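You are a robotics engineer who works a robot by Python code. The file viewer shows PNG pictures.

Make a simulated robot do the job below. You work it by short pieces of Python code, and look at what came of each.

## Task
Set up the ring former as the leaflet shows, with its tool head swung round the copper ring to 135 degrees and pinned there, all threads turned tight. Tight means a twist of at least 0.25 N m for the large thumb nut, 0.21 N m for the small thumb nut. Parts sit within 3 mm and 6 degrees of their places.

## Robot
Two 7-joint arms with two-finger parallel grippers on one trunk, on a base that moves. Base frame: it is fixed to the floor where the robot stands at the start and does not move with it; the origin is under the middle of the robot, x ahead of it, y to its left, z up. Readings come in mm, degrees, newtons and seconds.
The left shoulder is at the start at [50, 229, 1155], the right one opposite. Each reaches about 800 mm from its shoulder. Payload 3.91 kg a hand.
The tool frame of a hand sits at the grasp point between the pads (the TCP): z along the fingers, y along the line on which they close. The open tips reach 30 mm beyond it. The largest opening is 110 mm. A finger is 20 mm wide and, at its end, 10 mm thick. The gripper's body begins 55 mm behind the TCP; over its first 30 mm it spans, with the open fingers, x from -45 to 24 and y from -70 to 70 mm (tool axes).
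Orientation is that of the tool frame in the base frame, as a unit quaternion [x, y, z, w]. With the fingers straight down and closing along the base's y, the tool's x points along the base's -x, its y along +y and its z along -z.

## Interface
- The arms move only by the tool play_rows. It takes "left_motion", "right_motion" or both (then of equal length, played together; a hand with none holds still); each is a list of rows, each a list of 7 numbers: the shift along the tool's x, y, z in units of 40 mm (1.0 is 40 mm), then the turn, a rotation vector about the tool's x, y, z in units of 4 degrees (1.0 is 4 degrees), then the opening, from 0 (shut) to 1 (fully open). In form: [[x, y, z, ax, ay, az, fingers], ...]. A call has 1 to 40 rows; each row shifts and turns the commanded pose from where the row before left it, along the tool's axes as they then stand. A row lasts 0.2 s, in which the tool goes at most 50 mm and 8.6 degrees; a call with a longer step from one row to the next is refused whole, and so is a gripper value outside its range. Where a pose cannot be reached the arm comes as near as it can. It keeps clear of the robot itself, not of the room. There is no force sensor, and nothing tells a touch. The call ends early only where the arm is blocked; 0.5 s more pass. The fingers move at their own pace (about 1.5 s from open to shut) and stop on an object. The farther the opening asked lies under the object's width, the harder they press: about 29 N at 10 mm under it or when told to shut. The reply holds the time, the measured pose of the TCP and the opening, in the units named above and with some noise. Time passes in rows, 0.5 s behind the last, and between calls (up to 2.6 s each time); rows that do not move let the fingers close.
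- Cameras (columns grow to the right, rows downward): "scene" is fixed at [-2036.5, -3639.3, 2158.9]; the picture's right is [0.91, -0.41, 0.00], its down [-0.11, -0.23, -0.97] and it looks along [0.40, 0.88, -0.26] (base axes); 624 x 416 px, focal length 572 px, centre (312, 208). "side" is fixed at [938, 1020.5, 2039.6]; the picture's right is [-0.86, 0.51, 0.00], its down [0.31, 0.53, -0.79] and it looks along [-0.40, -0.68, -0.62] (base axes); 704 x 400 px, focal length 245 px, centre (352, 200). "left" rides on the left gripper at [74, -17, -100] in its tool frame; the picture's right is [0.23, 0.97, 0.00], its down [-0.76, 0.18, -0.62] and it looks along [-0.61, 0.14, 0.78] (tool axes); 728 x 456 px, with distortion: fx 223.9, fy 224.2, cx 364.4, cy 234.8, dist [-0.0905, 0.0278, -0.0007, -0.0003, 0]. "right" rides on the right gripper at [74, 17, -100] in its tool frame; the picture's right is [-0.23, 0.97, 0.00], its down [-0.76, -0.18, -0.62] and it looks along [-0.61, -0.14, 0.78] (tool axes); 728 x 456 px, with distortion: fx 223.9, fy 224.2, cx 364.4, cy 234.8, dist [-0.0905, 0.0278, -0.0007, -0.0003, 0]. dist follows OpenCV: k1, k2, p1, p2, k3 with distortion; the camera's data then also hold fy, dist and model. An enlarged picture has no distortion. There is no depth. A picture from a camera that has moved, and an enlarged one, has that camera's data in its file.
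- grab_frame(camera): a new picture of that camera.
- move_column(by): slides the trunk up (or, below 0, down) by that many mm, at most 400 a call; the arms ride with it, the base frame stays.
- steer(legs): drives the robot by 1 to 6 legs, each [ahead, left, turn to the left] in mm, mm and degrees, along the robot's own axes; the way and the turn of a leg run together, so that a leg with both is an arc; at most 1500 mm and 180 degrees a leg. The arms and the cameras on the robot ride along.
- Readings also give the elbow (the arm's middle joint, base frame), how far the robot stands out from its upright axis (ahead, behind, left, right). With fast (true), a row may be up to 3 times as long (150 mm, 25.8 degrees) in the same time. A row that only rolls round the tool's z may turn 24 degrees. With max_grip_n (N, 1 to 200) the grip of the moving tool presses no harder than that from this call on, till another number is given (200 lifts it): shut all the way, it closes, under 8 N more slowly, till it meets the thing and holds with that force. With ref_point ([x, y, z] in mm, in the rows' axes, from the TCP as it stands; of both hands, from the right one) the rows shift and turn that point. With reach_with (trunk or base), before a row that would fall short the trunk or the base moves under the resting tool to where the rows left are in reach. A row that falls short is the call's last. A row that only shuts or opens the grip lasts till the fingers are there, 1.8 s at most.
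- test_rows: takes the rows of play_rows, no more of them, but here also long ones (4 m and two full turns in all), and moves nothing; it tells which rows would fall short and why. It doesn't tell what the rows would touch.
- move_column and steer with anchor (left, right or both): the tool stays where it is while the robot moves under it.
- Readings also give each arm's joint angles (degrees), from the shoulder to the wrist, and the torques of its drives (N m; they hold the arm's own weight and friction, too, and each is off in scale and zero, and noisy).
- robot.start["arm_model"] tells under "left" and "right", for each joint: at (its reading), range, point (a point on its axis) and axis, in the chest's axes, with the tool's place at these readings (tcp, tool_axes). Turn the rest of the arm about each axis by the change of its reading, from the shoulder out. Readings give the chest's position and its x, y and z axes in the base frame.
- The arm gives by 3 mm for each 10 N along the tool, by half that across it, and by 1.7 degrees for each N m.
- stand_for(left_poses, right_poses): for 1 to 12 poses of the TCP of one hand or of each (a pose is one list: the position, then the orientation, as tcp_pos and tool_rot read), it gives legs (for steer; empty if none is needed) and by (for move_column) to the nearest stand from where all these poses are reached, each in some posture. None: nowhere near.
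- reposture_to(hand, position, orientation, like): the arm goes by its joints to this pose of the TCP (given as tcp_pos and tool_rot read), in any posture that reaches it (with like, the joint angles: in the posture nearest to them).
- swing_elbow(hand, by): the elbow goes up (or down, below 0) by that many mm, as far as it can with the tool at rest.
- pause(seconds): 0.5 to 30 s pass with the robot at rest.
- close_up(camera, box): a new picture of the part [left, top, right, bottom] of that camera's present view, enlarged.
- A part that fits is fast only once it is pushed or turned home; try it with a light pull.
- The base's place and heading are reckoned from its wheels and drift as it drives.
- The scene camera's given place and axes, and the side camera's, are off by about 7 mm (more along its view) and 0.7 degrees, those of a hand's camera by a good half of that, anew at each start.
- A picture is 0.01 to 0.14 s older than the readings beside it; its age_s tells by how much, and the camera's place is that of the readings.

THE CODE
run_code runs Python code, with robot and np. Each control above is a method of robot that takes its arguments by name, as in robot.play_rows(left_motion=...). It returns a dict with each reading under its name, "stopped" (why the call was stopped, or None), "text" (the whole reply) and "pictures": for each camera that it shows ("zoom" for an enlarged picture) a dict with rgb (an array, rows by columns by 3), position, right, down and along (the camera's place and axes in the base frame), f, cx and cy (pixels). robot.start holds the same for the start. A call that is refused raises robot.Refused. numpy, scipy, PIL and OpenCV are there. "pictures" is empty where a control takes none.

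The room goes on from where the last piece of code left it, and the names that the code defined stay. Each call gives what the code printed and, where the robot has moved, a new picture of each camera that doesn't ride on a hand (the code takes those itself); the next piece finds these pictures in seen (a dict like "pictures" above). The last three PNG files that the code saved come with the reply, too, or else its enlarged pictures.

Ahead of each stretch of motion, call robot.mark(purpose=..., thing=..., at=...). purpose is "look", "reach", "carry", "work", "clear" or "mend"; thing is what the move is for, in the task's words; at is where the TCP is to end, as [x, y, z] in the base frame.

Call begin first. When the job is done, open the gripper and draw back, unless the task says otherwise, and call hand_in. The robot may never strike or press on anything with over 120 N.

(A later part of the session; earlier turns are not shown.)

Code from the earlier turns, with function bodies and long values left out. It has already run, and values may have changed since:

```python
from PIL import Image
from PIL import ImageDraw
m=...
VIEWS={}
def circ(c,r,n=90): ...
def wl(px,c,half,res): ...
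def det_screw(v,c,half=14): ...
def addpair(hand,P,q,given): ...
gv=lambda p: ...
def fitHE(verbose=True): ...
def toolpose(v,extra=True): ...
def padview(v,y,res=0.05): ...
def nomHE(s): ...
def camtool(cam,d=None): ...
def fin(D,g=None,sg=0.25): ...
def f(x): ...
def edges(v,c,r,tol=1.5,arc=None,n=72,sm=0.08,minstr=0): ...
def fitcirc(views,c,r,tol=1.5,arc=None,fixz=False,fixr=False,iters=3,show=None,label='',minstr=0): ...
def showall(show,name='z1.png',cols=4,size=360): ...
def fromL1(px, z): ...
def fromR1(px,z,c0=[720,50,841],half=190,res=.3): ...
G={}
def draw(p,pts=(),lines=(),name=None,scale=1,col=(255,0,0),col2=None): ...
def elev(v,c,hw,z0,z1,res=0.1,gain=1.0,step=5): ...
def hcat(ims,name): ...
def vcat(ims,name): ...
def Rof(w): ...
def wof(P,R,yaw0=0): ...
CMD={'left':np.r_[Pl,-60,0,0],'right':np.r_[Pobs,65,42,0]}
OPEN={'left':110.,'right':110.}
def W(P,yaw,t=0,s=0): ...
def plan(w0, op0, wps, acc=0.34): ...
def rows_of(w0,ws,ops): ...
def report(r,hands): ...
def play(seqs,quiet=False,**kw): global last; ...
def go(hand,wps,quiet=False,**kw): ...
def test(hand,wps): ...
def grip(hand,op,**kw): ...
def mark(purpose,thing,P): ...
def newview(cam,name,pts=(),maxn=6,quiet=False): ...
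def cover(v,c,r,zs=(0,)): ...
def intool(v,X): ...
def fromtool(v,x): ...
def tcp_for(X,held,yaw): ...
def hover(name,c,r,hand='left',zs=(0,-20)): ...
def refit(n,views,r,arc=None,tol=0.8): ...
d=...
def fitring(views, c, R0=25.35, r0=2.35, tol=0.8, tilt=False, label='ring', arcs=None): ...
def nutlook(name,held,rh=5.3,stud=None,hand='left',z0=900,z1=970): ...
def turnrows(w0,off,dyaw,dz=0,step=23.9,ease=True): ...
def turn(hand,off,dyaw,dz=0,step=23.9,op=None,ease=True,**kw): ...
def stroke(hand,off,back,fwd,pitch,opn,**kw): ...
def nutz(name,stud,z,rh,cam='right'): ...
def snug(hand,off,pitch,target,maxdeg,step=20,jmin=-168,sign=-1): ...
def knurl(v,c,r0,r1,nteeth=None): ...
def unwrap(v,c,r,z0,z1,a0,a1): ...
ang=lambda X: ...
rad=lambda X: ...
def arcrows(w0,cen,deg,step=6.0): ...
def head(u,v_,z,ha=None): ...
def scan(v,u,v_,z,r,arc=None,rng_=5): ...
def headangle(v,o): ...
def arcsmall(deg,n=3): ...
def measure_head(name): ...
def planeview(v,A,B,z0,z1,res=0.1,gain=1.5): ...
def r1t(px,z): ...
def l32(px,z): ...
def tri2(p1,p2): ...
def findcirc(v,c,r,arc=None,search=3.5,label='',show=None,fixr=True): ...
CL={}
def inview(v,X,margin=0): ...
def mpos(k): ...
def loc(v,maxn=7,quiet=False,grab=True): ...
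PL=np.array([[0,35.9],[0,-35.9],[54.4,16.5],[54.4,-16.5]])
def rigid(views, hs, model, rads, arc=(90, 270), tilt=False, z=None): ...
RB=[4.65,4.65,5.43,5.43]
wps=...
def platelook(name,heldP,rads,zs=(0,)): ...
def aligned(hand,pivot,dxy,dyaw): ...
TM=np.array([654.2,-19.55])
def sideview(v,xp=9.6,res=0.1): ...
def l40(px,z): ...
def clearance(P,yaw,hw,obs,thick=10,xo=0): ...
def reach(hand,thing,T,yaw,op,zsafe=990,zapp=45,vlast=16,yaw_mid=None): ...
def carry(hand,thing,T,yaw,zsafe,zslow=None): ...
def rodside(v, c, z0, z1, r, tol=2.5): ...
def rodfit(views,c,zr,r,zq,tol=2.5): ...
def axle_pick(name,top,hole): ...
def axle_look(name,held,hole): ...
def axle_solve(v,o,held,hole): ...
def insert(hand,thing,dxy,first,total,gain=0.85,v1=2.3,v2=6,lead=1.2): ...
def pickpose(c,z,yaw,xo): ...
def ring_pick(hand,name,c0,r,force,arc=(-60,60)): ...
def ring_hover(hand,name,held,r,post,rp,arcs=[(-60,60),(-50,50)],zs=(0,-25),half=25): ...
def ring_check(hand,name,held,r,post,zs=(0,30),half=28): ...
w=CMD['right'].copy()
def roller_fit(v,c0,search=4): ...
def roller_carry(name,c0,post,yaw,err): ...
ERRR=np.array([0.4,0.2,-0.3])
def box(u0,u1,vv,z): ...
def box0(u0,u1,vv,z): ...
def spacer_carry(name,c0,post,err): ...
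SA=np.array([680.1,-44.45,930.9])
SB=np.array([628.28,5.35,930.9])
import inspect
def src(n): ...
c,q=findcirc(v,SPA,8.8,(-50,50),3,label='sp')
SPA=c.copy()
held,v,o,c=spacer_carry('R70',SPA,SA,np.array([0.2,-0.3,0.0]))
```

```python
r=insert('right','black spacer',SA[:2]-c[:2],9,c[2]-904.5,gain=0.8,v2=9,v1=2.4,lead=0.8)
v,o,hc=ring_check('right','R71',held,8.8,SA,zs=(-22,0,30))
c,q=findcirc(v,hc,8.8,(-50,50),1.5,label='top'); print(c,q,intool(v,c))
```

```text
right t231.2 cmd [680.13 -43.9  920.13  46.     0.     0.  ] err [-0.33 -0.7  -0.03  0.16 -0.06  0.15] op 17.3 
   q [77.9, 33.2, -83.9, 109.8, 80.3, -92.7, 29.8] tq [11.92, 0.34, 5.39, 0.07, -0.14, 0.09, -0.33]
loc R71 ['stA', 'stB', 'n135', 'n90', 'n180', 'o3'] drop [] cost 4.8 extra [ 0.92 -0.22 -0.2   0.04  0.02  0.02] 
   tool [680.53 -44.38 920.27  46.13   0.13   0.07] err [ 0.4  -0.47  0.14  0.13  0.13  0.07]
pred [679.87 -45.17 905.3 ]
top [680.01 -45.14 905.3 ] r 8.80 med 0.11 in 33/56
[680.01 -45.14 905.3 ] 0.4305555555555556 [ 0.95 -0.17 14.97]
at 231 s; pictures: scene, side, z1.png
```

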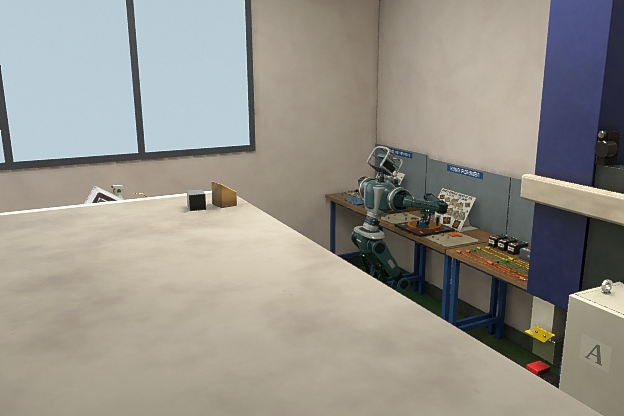

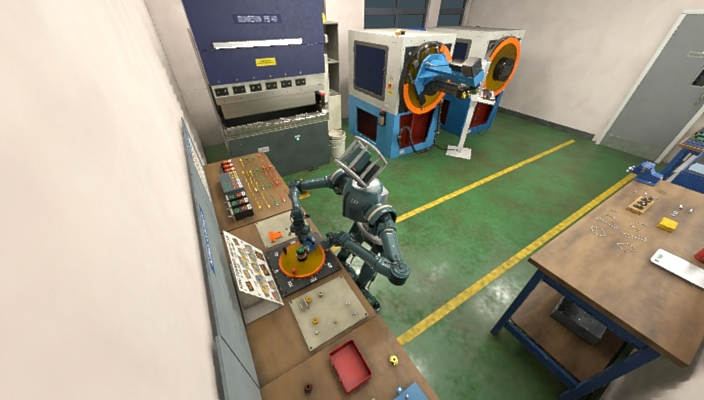

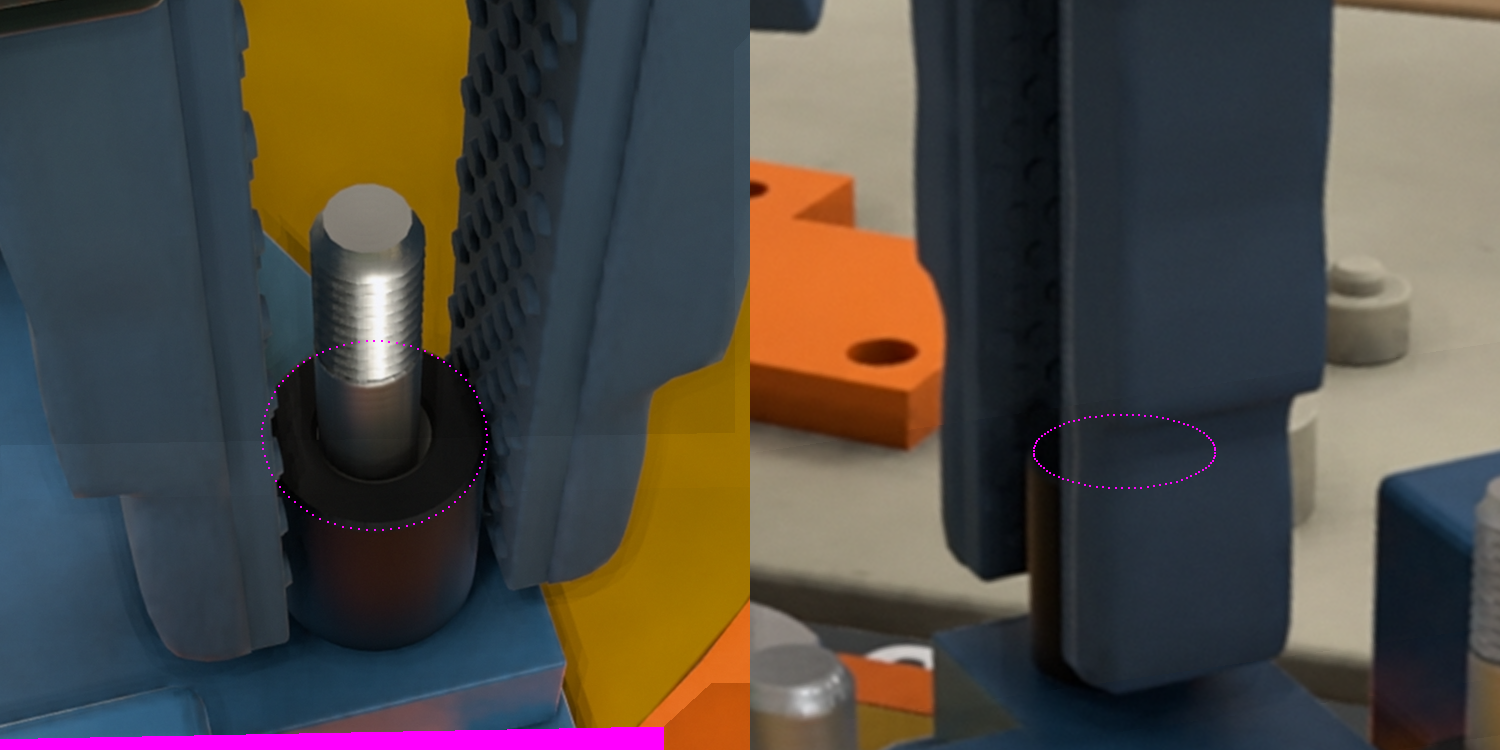

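```python
print(PL,RB)
HO=np.array([G[k][:3] for k in ('o2','o1','o4','o3')]); print(HO)
m=PL-PL.mean(0); d=HO[:,:2]-HO[:,:2].mean(0); th=np.arctan2((m[:,0]*d[:,1]-m[:,1]*d[:,0]).sum(),(m*d).sum())
R2=np.array([[np.cos(th),-np.sin(th)],[np.sin(th),np.cos(th)]]); org=HO[:,:2].mean(0)-R2@PL.mean(0)
print(np.degrees(th),org,(PL@R2.T+org)-HO[:,:2])
yawO=np.degrees(th)%360
TO=np.r_[org+R2@[28.5,0],859]-ERRR; print(TO,yawO)
w=CMD['right']
wps=[(W([w[0],w[1],985],46),None,32,15),(W([735,-160,980],120),72,45,50),(W([TO[0],TO[1],925],yawO),None,40,22),(W(TO,yawO),None,16)]
print(test('right',wps))
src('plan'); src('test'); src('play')
v=VIEWS['R70p']
```

```text
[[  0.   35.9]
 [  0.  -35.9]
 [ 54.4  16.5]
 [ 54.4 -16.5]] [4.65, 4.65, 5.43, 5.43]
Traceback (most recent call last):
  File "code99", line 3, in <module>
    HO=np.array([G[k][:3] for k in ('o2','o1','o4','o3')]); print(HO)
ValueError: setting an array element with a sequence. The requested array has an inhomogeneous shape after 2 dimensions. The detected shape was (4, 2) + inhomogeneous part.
at 231 s; pictures: none, as the robot has not moved
```

```python
HO=np.array([G[k][0] for k in ('o2','o1','o4','o3')]); print(HO)
m=PL-PL.mean(0); d=HO[:,:2]-HO[:,:2].mean(0); th=np.arctan2((m[:,0]*d[:,1]-m[:,1]*d[:,0]).sum(),(m*d).sum())
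R2=np.array([[np.cos(th),-np.sin(th)],[np.sin(th),np.cos(th)]]); org=HO[:,:2].mean(0)-R2@PL.mean(0)
print(np.degrees(th),org,(PL@R2.T+org)-HO[:,:2])
yawO=np.degrees(th)%360
TO=np.r_[org+R2@[28.5,0],859]-ERRR; print(TO,yawO)
w=CMD['right']
wps=[(W([w[0],w[1],985],46),None,32,15),(W([735,-160,980],120),72,45,50),(W([TO[0],TO[1],925],yawO),None,40,22),(W(TO,yawO),None,16)]
print(test('right',wps))
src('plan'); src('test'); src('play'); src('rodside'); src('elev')
```

```text
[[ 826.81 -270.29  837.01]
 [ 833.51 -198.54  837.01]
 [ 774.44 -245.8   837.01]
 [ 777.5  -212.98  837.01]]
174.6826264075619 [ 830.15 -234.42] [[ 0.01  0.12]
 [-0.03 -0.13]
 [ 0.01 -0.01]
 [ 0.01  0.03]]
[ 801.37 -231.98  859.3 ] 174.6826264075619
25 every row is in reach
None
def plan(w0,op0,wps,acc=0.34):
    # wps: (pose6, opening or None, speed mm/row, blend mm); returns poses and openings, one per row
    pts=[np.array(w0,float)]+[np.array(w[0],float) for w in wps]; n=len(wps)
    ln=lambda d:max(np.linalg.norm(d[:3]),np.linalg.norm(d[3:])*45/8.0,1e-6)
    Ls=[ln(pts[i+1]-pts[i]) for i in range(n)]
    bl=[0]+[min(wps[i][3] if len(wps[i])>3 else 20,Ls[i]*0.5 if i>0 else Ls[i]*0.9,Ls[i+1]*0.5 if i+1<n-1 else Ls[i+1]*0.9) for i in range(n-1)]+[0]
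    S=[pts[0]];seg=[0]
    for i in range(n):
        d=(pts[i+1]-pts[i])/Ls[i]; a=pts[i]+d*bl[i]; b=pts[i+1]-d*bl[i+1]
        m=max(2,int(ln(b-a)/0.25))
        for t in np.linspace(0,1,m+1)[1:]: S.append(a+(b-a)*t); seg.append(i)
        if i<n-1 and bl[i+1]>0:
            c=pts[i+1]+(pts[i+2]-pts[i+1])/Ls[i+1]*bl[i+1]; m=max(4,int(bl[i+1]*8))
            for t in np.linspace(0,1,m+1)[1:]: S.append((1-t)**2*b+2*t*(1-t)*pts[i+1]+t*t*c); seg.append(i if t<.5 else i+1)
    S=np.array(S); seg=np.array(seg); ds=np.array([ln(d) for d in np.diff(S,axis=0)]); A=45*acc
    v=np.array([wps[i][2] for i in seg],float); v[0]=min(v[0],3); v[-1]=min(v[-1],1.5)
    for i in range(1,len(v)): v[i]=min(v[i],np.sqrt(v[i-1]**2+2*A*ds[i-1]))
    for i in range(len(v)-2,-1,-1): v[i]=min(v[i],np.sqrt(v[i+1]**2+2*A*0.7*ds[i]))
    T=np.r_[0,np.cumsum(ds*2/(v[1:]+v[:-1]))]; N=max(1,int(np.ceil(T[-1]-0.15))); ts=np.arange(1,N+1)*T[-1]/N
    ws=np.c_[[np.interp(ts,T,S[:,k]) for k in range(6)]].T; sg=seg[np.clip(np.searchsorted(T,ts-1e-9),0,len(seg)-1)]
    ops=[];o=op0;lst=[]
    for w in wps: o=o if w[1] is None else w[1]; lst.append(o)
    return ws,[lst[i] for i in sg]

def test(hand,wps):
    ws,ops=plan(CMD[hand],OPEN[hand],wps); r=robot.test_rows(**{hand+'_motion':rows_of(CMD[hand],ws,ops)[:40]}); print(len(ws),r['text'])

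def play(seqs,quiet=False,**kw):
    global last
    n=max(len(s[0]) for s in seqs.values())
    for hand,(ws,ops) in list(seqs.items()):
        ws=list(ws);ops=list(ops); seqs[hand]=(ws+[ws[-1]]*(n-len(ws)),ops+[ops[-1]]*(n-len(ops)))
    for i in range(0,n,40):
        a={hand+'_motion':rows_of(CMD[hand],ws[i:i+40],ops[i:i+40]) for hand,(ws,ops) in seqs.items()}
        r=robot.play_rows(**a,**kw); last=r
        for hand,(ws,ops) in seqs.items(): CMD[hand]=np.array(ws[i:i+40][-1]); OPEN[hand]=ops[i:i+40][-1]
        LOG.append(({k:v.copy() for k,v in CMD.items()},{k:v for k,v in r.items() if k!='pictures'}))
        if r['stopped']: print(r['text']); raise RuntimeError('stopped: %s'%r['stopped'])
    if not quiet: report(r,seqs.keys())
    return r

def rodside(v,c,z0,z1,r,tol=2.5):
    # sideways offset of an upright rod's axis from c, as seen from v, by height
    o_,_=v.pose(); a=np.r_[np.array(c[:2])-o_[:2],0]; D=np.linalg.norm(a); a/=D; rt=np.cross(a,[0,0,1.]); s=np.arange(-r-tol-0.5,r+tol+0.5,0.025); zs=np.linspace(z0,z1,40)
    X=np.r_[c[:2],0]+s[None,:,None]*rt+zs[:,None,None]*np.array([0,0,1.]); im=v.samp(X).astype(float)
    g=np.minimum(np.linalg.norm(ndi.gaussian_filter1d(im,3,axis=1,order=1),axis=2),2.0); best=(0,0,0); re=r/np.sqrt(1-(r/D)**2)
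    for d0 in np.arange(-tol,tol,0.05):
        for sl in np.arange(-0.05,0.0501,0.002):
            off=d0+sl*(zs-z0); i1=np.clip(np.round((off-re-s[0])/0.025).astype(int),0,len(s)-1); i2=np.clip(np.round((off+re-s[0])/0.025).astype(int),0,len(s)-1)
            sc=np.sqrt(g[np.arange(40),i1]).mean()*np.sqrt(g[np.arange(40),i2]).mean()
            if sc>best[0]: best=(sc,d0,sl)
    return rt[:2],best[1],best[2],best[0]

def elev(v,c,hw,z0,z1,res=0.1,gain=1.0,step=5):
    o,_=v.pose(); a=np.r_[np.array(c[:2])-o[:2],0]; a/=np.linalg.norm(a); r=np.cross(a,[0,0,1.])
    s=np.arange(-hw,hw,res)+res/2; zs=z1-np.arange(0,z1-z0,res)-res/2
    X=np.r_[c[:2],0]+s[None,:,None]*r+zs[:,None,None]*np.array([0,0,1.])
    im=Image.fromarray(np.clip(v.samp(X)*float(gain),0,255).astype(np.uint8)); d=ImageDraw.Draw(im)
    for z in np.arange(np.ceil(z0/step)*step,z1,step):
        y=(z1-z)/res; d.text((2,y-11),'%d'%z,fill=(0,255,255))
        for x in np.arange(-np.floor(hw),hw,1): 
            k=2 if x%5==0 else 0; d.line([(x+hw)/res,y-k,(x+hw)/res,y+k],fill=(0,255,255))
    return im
at 231 s; pictures: scene, side
```

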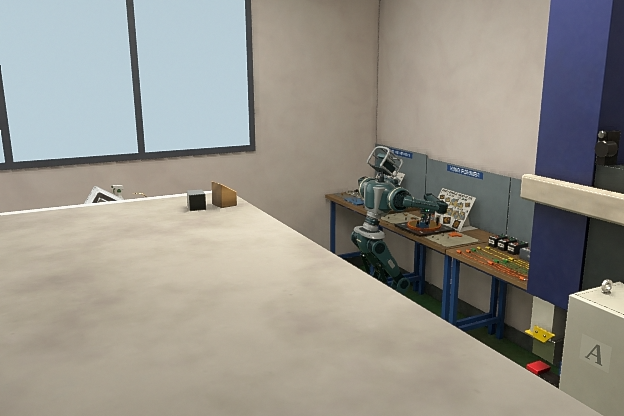

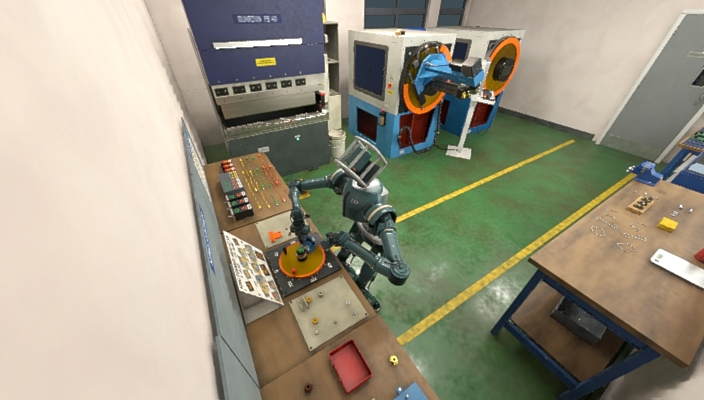

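```python
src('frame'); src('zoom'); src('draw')
z=robot.close_up(camera='side',box=[205,195,345,315])
p=z['pictures']['zoom']; im=Image.fromarray(p['rgb']); d=ImageDraw.Draw(im)
def prj(p,X):
    q=np.array(X,float)-p['position']; return (p['cx']+p['f']*(q@p['right'])/(q@p['along']),p['cy']+p['f']*(q@p['down'])/(q@p['along']))
for X in [(801,-232,837),(900,-232,827),(900,-150,827),(950,-150,827),(950,-232,827)]:
    x,y=prj(p,X); d.ellipse([x-3,y-3,x+3,y+3],fill=(255,0,255)); d.text((x+4,y),str(X[:2]),fill=(0,255,255))
im.save('z1.png')
r=robot.grab_frame(camera='left'); Image.fromarray(r['pictures']['left']['rgb']).rotate(180).resize((1456,912)).save('z2.png')
```

```text
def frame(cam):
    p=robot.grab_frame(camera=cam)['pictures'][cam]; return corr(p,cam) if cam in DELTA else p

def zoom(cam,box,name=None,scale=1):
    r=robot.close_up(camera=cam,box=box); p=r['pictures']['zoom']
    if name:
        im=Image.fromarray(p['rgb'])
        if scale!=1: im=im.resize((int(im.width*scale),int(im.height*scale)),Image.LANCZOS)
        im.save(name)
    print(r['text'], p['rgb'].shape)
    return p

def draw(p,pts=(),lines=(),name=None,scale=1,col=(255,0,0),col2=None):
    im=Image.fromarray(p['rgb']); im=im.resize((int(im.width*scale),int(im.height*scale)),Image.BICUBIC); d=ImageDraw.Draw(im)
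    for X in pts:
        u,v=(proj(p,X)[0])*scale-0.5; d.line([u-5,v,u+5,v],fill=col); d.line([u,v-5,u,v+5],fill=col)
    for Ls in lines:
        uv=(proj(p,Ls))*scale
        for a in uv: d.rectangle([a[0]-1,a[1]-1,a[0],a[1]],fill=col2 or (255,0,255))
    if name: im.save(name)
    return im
at 231 s; pictures: z1.png, z2.png
```

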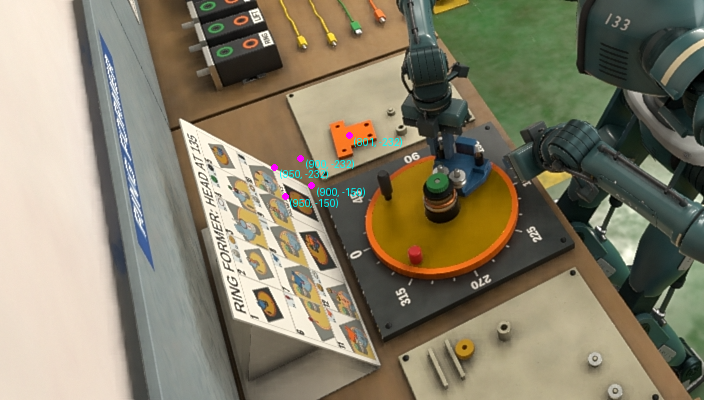

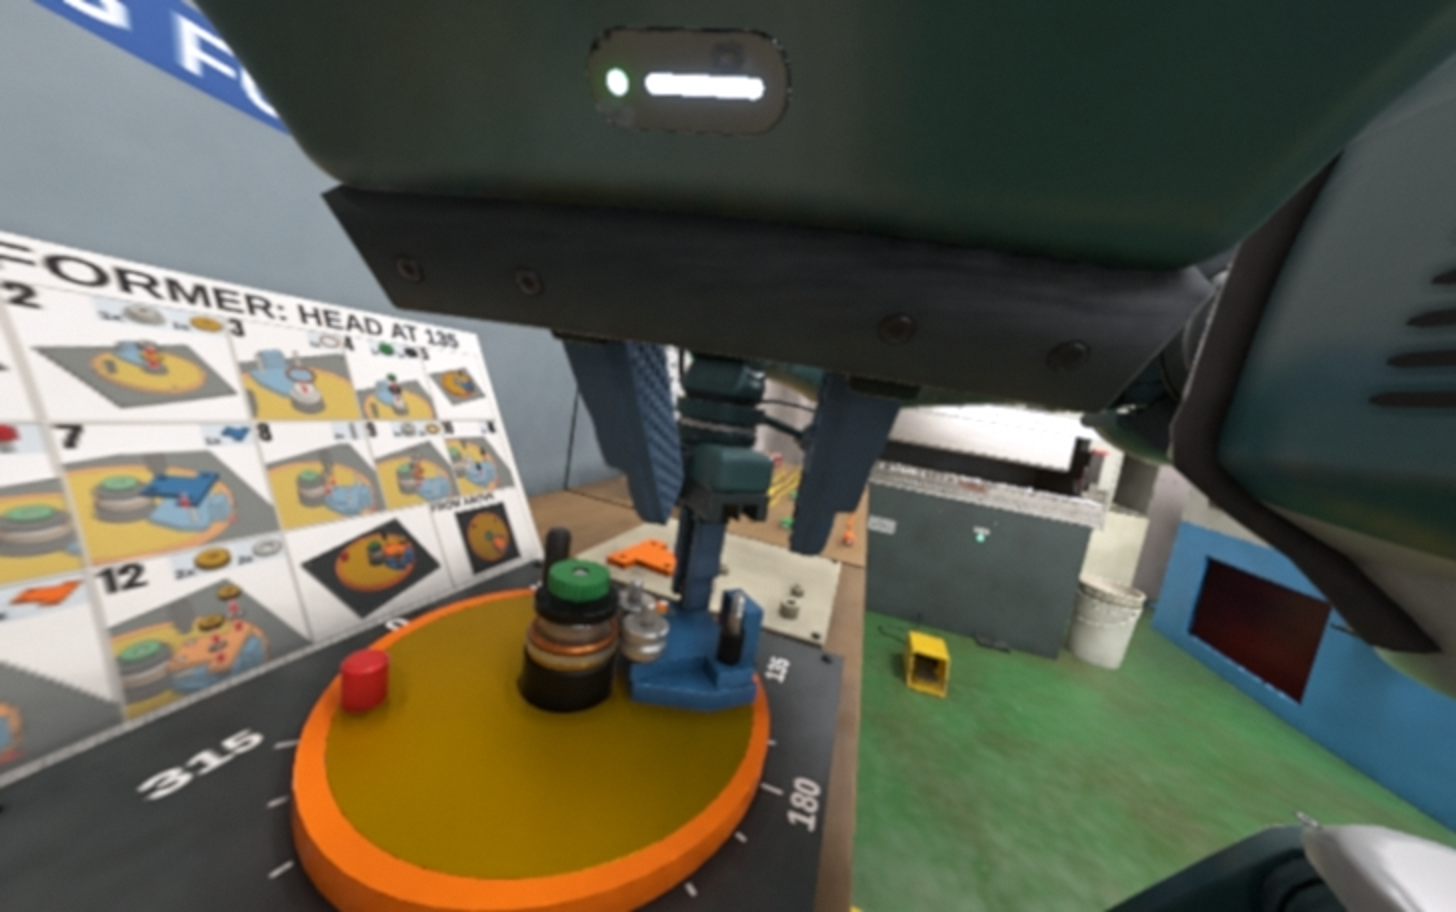

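```python
mark('clear','black spacer',CMD['right'][:3]); r=grip('right',26)
w=CMD['right']
wps=[(W([w[0],w[1],985],46),None,32,15),(W([735,-160,982],118),72,45,50),(W([TO[0],TO[1],925],yawO),None,40,22),(W(TO,yawO),None,16)]
mark('reach','orange plate',TO); r=go('right',wps)
v=newview('right','R72'); cover(v,np.r_[TO[:2],837],50)
o=newview('left','R72o'); 
for P in (SA,SB,np.r_[703.7,8.1,918.85],np.r_[680.65,31.2,918.85]): cover(o,P,10,(0,-20,-35))
print(np.array([intool(v,c) for c in HO]))
hcat([draw(v.aim(np.r_[TO[:2],837],70,750),lines=[circ(c,r_) for c,r_ in zip(HO,RB)]),draw(o.aim(np.r_[675,0,905],60,750))],'z1.png')
```

```text
right t231.8 cmd [680.13 -43.9  920.13  46.     0.     0.  ] err [-0.33 -0.7  -0.33  0.16 -0.06  0.15] op 26.5 
   q [77.8, 33.2, -84.0, 109.8, 80.2, -92.7, 29.8] tq [11.67, 0.54, 5.45, -0.2, 0.0, 0.06, -0.34]
right t237.3 cmd [ 801.37 -231.98  859.3   174.68    0.      0.  ] err [-0.07  0.18 -1.   -0.07  0.11  0.12] op 72.0 
   q [74.8, 45.5, -85.3, 80.0, 80.6, -82.3, -139.7] tq [13.04, 1.74, 5.61, -0.04, -0.13, 0.01, -0.25]
loc R72 ['o2', 'o1', 'o4', 't4', 'o3', 'n45'] drop [] cost 12.1 extra [-1.42  1.12 -0.84  0.02 -0.01  0.05] 
   tool [ 802.64 -231.14  859.09  174.64    0.2     0.08] err [ 1.27  0.84 -0.21 -0.04  0.2   0.08]
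loc R72o ['nuthole', 'stB', 'n180', 'stA', 'n135', 't1'] drop [] cost 4.3 extra [ 1.23 -0.1  -0.41  0.05 -0.03  0.05] 
   tool [ 599.41  165.7  1042.26  -80.03   45.87   -0.15] err [ 1.58 -0.94 -1.29 -0.03 -0.13 -0.15]
[[ 27.79  36.69  22.04]
 [ 27.76 -35.37  21.94]
 [-26.63  17.19  22.2 ]
 [-26.65 -15.76  22.15]]
at 237 s; pictures: scene, side, z1.png
```

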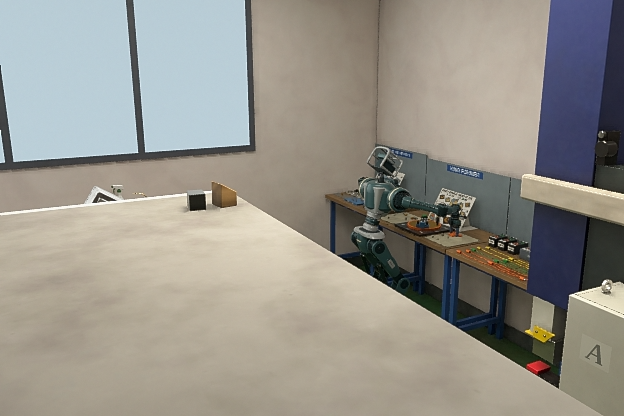

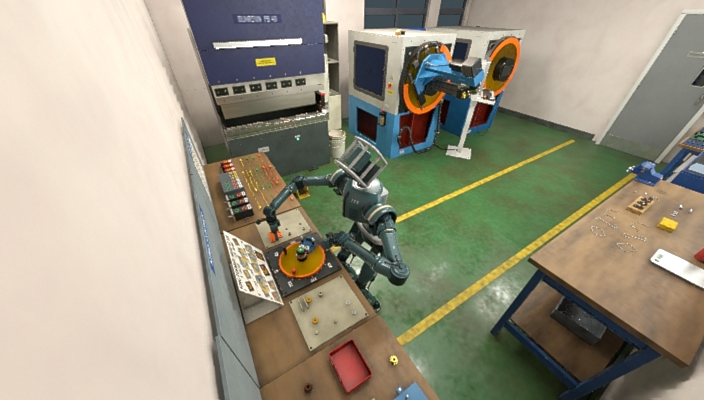

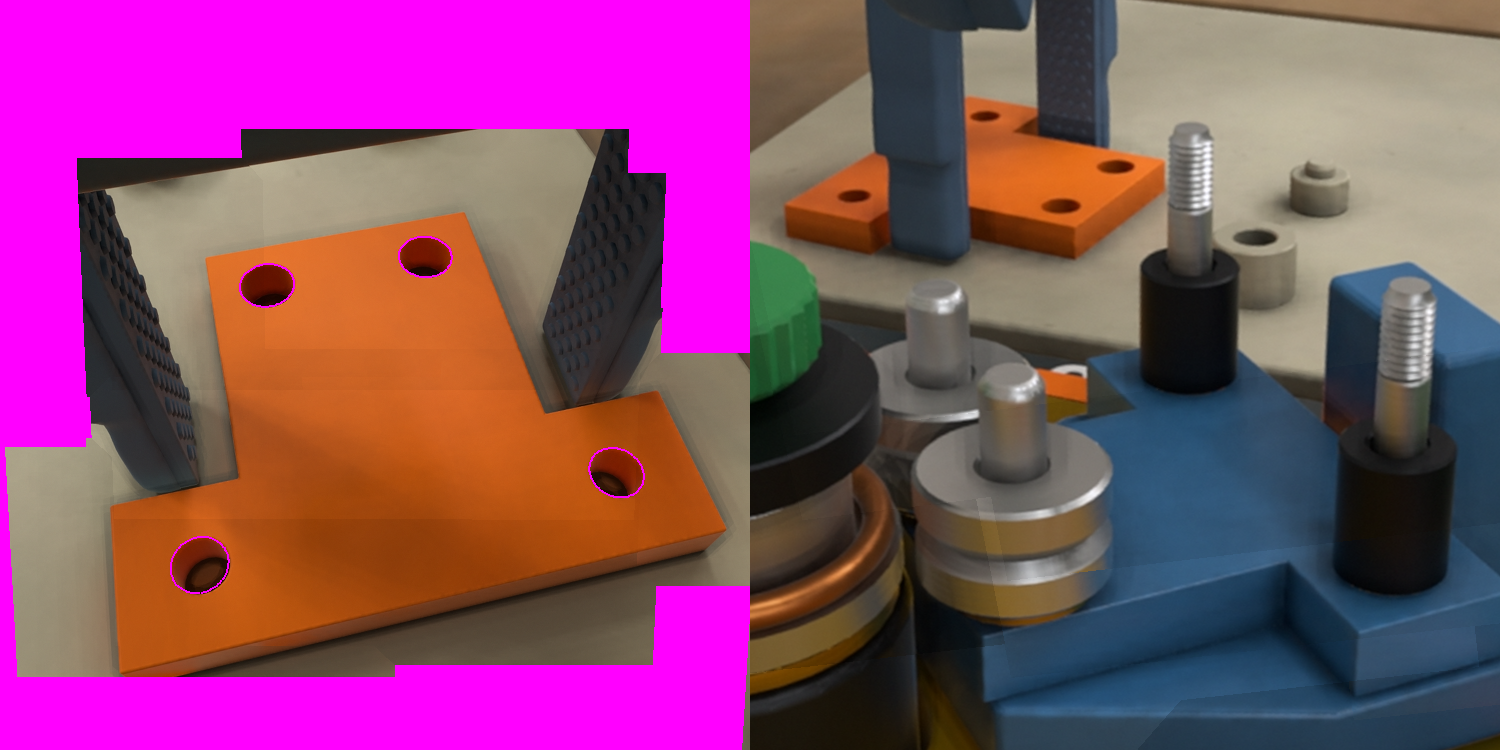

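```python
ims=[]; TOPS={}
for k,P,rr in [('SA',SA,3.0),('SB',SB,3.0),('A',np.r_[703.7,8.1,918.85],3.5),('B',np.r_[680.65,31.2,918.85],3.5)]:
    c,q=findcirc(o,P,rr,(-70,70),2,label=k); TOPS[k]=c
    rt,d0,sl,sc=rodside(o,P,P[2]-13,P[2]-3,4 if k[0]=='S' else 5,2.0)
    print(k,c,q,'side',d0+sl*10,sl,sc,'from top',(c-P)[:2]@rt)
    ims.append(draw(o.aim(P-[0,0,3],11,380),lines=[circ(c,rr,24)]))
hcat(ims,'z1.png')
for k in ('o1','o2','o3','o4'):
    if isinstance(CL,dict): CL.pop(k,None)
    else: CL.remove(k)
r=grip('right',0,max_grip_n=29)
v=newview('right','R73'); cover(v,np.r_[TO[:2],837],50)
x,C=rigid([v],HO,PL,RB); heldP=np.array([intool(v,c) for c in C]); print(heldP)
```

```text
SA [680.15 -44.19 930.9 ] r 3.00 med 0.06 in 60/72
SA [680.15 -44.19 930.9 ] 0.8194444444444444 side -0.06999999999999784 0.048000000000000084 1.6947115558792076 from top -0.13957113063439658
SB [628.36   5.42 930.9 ] r 3.00 med 0.03 in 71/72
SB [628.36   5.42 930.9 ] 1.0 side -0.019999999999997825 0.018000000000000058 2.0000000000000004 from top -0.09021944815006179
A [704.21   8.45 918.85] r 3.50 med 0.08 in 50/60
A [704.21   8.45 918.85] 0.6805555555555556 side -0.30999999999999805 -0.015999999999999973 1.4281010607461548 from top -0.61765738907064
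B [680.69  30.99 918.85] r 3.50 med 0.08 in 50/68
B [680.69  30.99 918.85] 0.6944444444444444 side 0.17000000000000257 0.0020000000000000434 1.398220026893868 from top 0.048710474449620865
right t238.3 cmd [ 801.37 -231.98  859.3   174.68    0.      0.  ] err [-0.07  0.08 -0.5  -0.07  0.11  0.12] op 55.9 
   q [74.9, 45.5, -85.2, 80.1, 80.6, -82.4, -139.7] tq [13.19, 1.54, 5.33, -0.19, -0.2, -0.01, -0.2]
loc R73 ['t4', 'n45'] drop [] cost 4.6 extra [-1.94  0.73 -0.11 -0.02 -0.05  0.03] 
   tool [ 802.63 -230.58  858.81  174.64    0.22    0.07] err [ 1.26  1.41 -0.49 -0.04  0.22  0.07]
plate [ 830.22 -233.17  835.99  174.62   -0.     -0.  ] dr 0.00 med 0.02 70 75
[[ 27.79  35.87  22.75]
 [ 27.82 -35.93  22.66]
 [-26.6   16.45  22.94]
 [-26.59 -16.55  22.9 ]]
at 238 s; pictures: scene, side, z1.png
```

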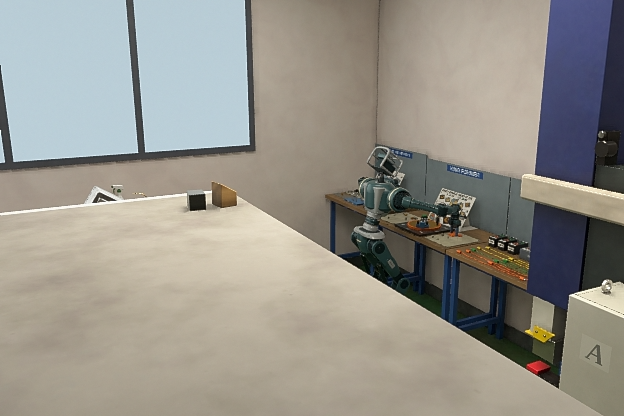

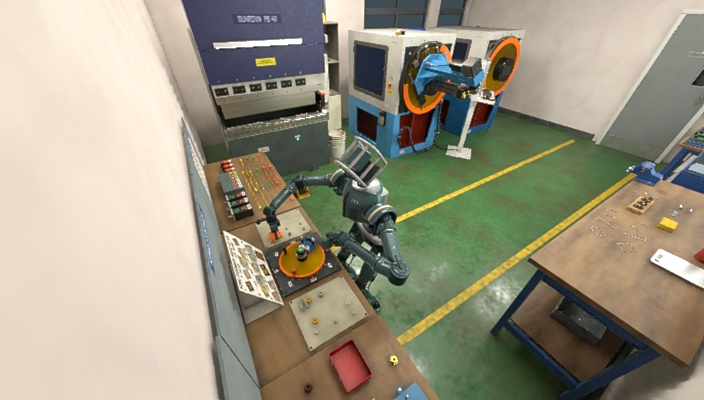

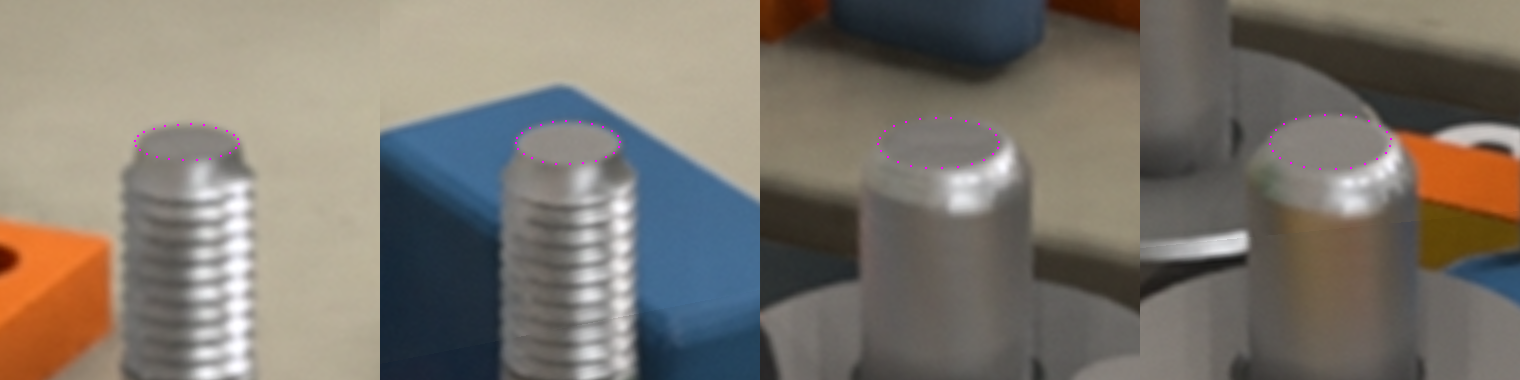

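```python
heldP[:,2]=22.0; heldP[:,0]=[27.78,27.78,-26.62,-26.62]
hm=heldP[:2].mean(0)
T=tcp_for(np.r_[TM[:2],930.9+4+10],hm,46.1)-np.array([0.5,0,-0.3]); print(T)
r=carry('right','orange plate',T,46.1,997)
for k in ('stA','stB'):
    if k in CL: CL.remove(k) if isinstance(CL,list) else CL.pop(k)
v,o,x,C,x2,C2=platelook('R74',heldP,RB)
print(C,C2,SB,SA)
hcat([draw(v.aim(C.mean(0),62,750),lines=[circ(c,r_) for c,r_ in zip(C,RB)]),draw(o.aim(C.mean(0)-[0,0,15],62,750),lines=[circ(c,r_) for c,r_ in zip(C,RB)])],'z1.png')
```

```text
[672.94   0.48 967.2 ]
right t243.7 cmd [672.94   0.48 967.2   46.1    0.     0.  ] err [ 0.86  1.02 -0.7   0.42  0.06 -0.15] op 55.9 
   q [83.6, 25.1, -82.2, 107.5, 85.8, -96.5, 35.5] tq [12.6, 0.74, 6.23, -0.3, -0.11, 0.08, -0.31]
loc R74 ['n135', 'n180', 'n90', 'n225', 'n45', 't4'] drop [] cost 6.0 extra [-0.13 -1.19  0.19  0.06 -0.05  0.09] 
   tool [673.77   1.01 966.16  46.45   0.19  -0.06] err [ 0.83  0.53 -1.04  0.35  0.19 -0.06]
loc R74o ['nuthole', 'n180', 'n135', 't1'] drop [] cost 3.3 extra [ 1.43 -0.32 -0.58  0.03 -0.05  0.04] 
   tool [ 599.64  165.82 1041.79  -80.04   45.9    -0.2 ] err [ 1.81 -0.82 -1.76 -0.04 -0.1  -0.2 ]
plate [654.68 -19.28 943.64  46.49  -0.     0.  ] dr -0.06 med 0.04 261 288
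[[ 0.18 -0.09  0.39]
 [ 0.13 -0.09  0.47]
 [ 0.17 -0.02  0.59]
 [ 0.14 -0.02  0.63]]
plate [654.81 -19.17 943.59  46.43  -0.15   0.01] dr 0.02 med 0.07 407 496
[[628.64   5.44 943.64]
 [680.71 -43.99 943.64]
 [680.16  31.54 943.64]
 [704.09   8.82 943.64]] [[628.81   5.58 943.49]
 [680.82 -43.91 943.68]
 [680.36  31.62 943.53]
 [704.27   8.87 943.62]] [628.28   5.35 930.9 ] [680.1  -44.45 930.9 ]
at 244 s; pictures: scene, side, z1.png
```

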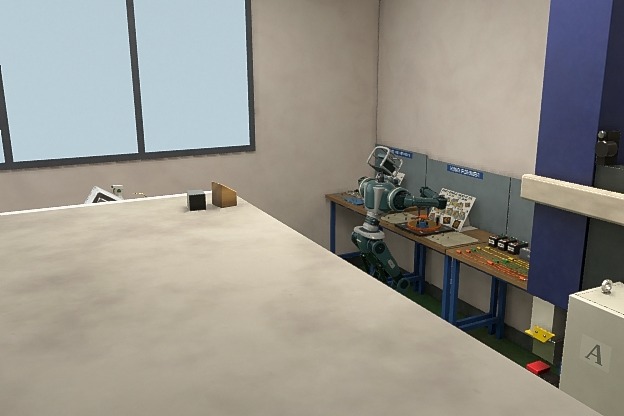

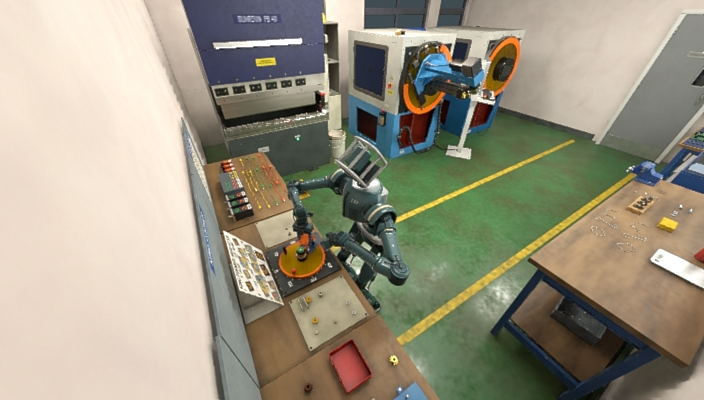

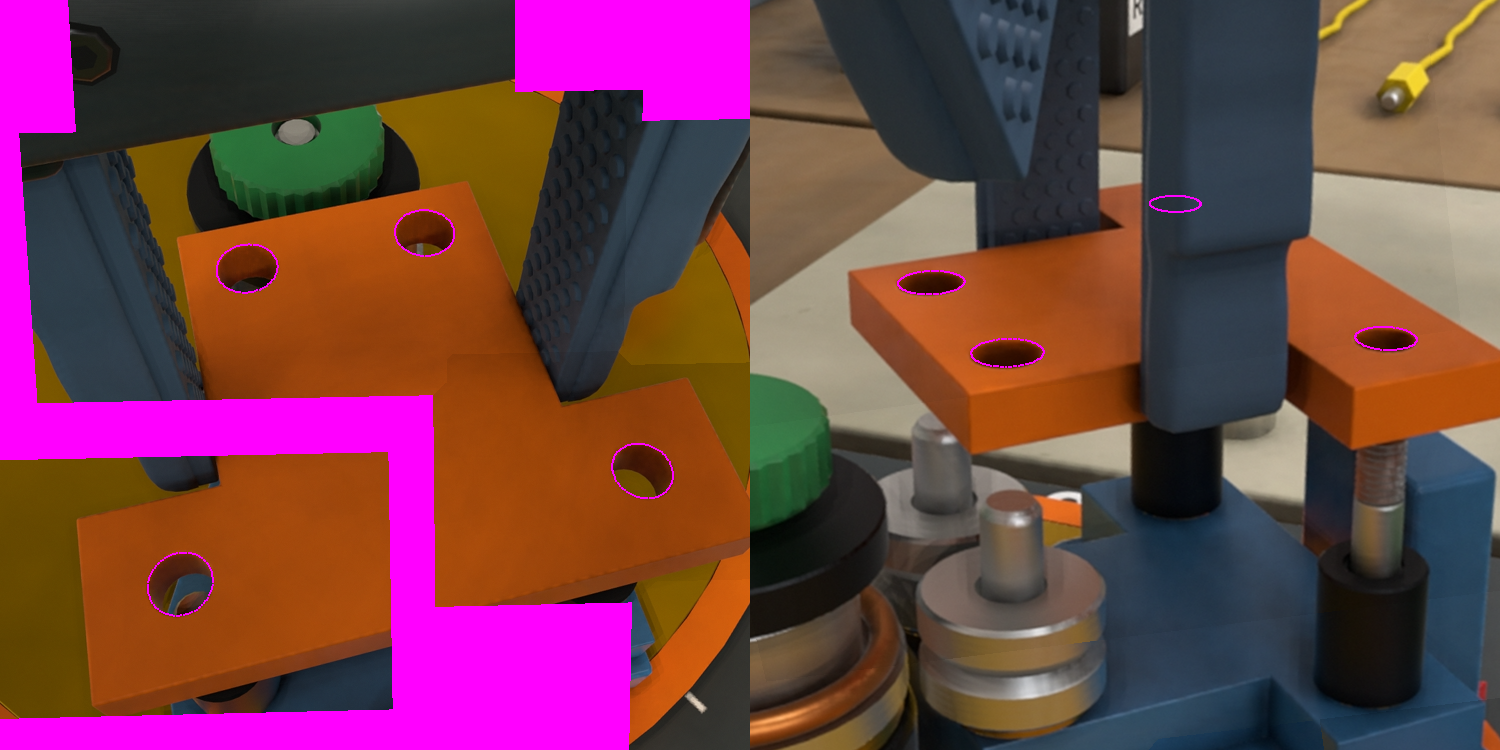

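```python
heldP=np.array([intool(v,c) for c in (C+C2)/2])
piv=(x[:3]+x2[:3])/2
w=aligned('right',piv,(TM[:2]-piv[:2])*0.8,-0.22)
mark('carry','orange plate',[w[0],w[1],w[2]-12])
r=go('right',[(w+[0,0,-0.8,0,0,0],None,2,0.6),(w+[0,0,-12,0,0,0],None,2.6)])
v,o,x,C,x2,C2=platelook('R75',heldP,RB)
print(C,C2,SB,SA)
hcat([draw(v.aim(C.mean(0),62,750),lines=[circ(c,r_) for c,r_ in zip(C,RB)]),draw(o.aim(C.mean(0)-[0,0,10],55,750),lines=[circ(c,r_) for c,r_ in zip(C,RB)])],'z1.png')
```

```text
right t245.0 cmd [672.58   0.15 955.2   45.88   0.     0.  ] err [ 0.52  0.25 -0.5   0.17  0.26  0.02] op 55.9 
   q [82.4, 25.3, -82.9, 107.5, 84.5, -95.6, 35.6] tq [13.87, 0.62, 6.64, -0.19, -0.16, 0.0, -0.32]
loc R75 ['n135', 'n180', 'n90', 'n225', 'n45', 't4'] drop [] cost 4.9 extra [-0.11 -1.21 -0.91  0.06 -0.01  0.05] 
   tool [674.18   0.25 955.2   45.99   0.26  -0.05] err [ 1.59  0.1  -0.    0.11  0.26 -0.05]
loc R75o ['nuthole', 'n180', 'n135', 't1'] drop [] cost 3.4 extra [ 1.47 -0.32 -0.69  0.02 -0.04  0.04] 
   tool [ 599.57  165.94 1042.02  -80.03   45.9    -0.17] err [ 1.74 -0.7  -1.53 -0.03 -0.1  -0.17]
plate [654.94 -19.83 932.65  46.02  -0.    -0.  ] dr -0.04 med 0.04 268 284
[[ 0.07  0.03 -0.08]
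 [ 0.05  0.03 -0.  ]
 [ 0.07  0.04 -0.  ]
 [ 0.06  0.04  0.04]]
plate [654.98 -19.79 932.63  45.95  -0.13  -0.15] dr 0.01 med 0.06 386 490
[[629.11   5.1  932.65]
 [680.77 -44.77 932.65]
 [680.85  30.77 932.66]
 [704.59   7.85 932.66]] [[629.18   5.18 932.55]
 [680.78 -44.75 932.71]
 [680.95  30.78 932.74]
 [704.66   7.84 932.81]] [628.28   5.35 930.9 ] [680.1  -44.45 930.9 ]
at 245 s; pictures: scene, side, z1.png
```

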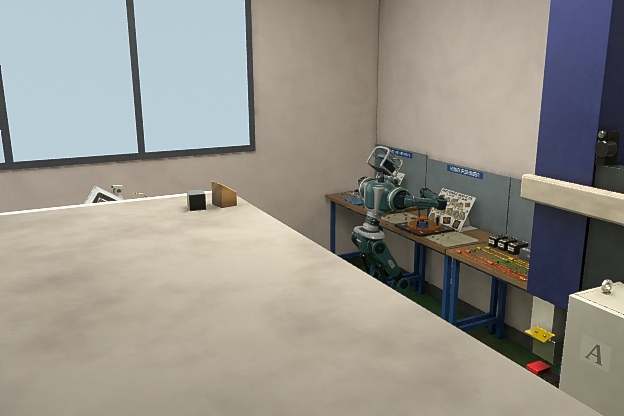

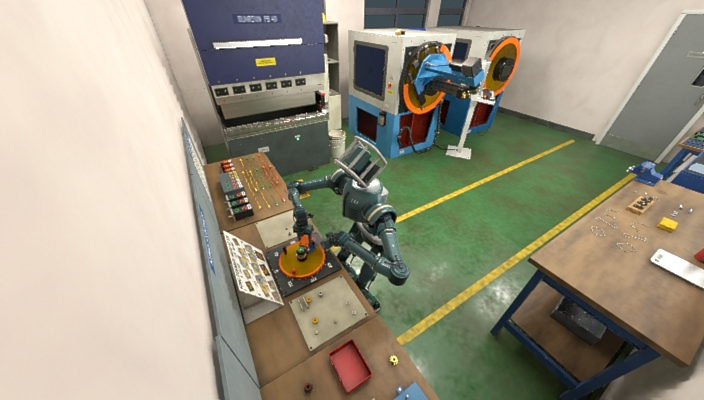

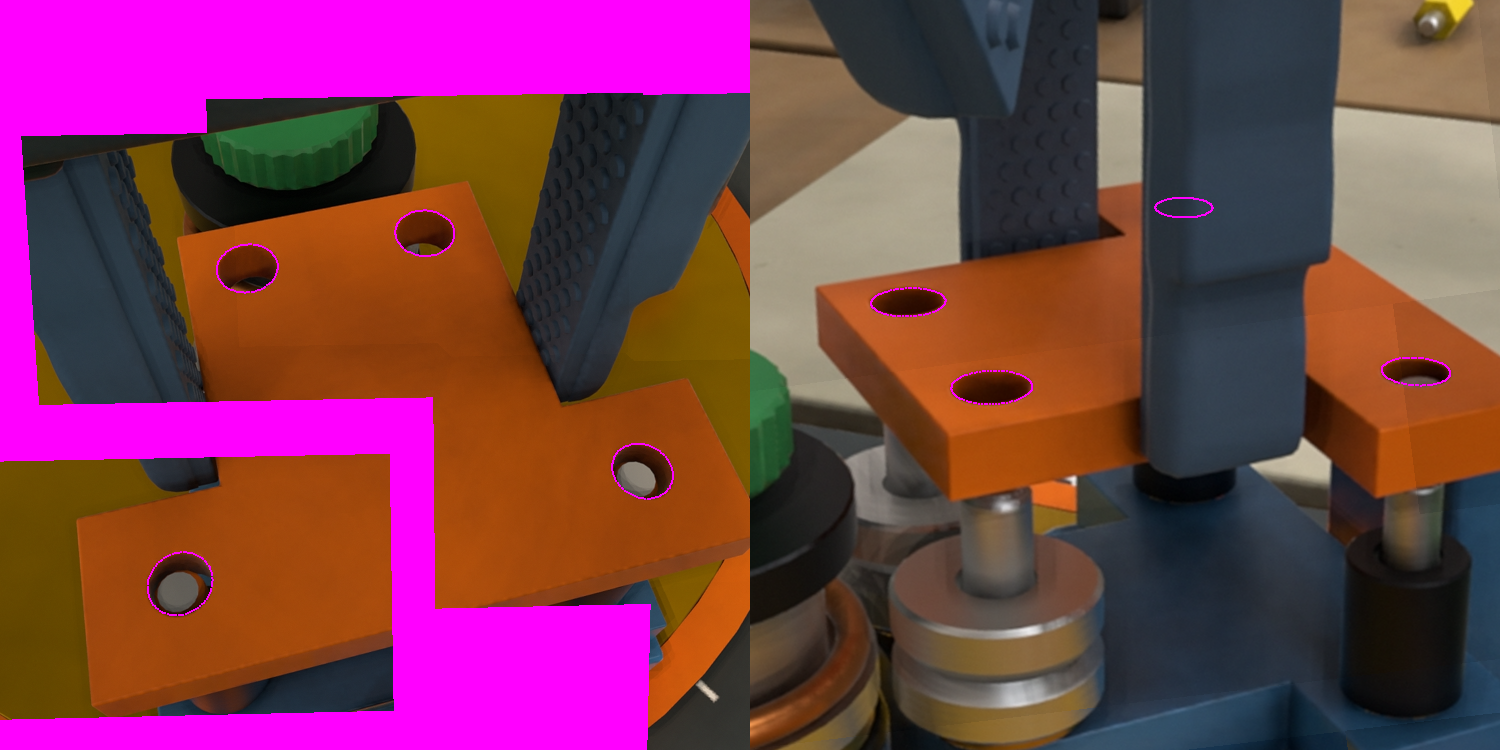

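```python
w=aligned('right',x[:3],np.array([-0.45,0.2]),0.05)
dz=x[2]-914.6
mark('carry','orange plate',[w[0],w[1],w[2]-dz])
r=go('right',[(w+[0,0,-1.5,0,0,0],None,2.4,0.7),(w+[0,0,-8,0,0,0],None,2.4,0),(w+[0,0,-dz,0,0,0],None,3.5)])
v,o,x,C,x2,C2=platelook('R76',heldP,RB)
print(C,C2,SB,SA)
hcat([draw(v.aim(C.mean(0),62,750),lines=[circ(c,r_) for c,r_ in zip(C,RB)]),draw(o.aim(C.mean(0)-[0,0,5],55,750),lines=[circ(c,r_) for c,r_ in zip(C,RB)])],'z1.png')
```

```text
right t246.6 cmd [672.12   0.37 937.15  45.93   0.     0.  ] err [0.18 0.23 0.95 0.12 0.09 0.21] op 55.9 
   q [80.6, 25.5, -84.2, 107.5, 82.4, -94.1, 35.4] tq [11.7, 0.66, 5.68, -0.54, -0.16, 0.1, -0.37]
loc R76 ['n135', 'n180', 'n90', 'n225', 'n45', 't4'] drop [] cost 7.4 extra [-0.32 -0.11  0.21  0.05  0.05 -0.08] 
   tool [673.27  -0.17 937.35  46.01   0.17   0.11] err [ 1.15 -0.54  0.2   0.08  0.17  0.11]
loc R76o ['nuthole', 'n180', 'n135', 't1'] drop [] cost 2.9 extra [ 1.37 -0.37 -0.6   0.03 -0.04  0.03] 
   tool [ 599.5   165.83 1042.06  -80.03   45.89   -0.18] err [ 1.67 -0.81 -1.49 -0.03 -0.11 -0.18]
plate [653.94 -20.14 914.65  46.06   0.    -0.21] dr 0.12 med 0.04 234 271
[[ 0.04  0.12  0.22]
 [-0.01  0.12  0.09]
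 [ 0.02  0.15 -0.04]
 [ 0.    0.15 -0.1 ]]
plate [654.07 -20.09 914.58  46.1    0.09  -0.13] dr 0.15 med 0.05 393 449
[[628.09   4.77 914.65]
 [679.79 -45.05 914.65]
 [679.8   30.48 914.85]
 [703.57   7.58 914.85]] [[628.2    4.8  914.63]
 [679.94 -44.99 914.52]
 [679.9   30.55 914.72]
 [703.68   7.67 914.67]] [628.28   5.35 930.9 ] [680.1  -44.45 930.9 ]
at 247 s; pictures: scene, side, z1.png
```

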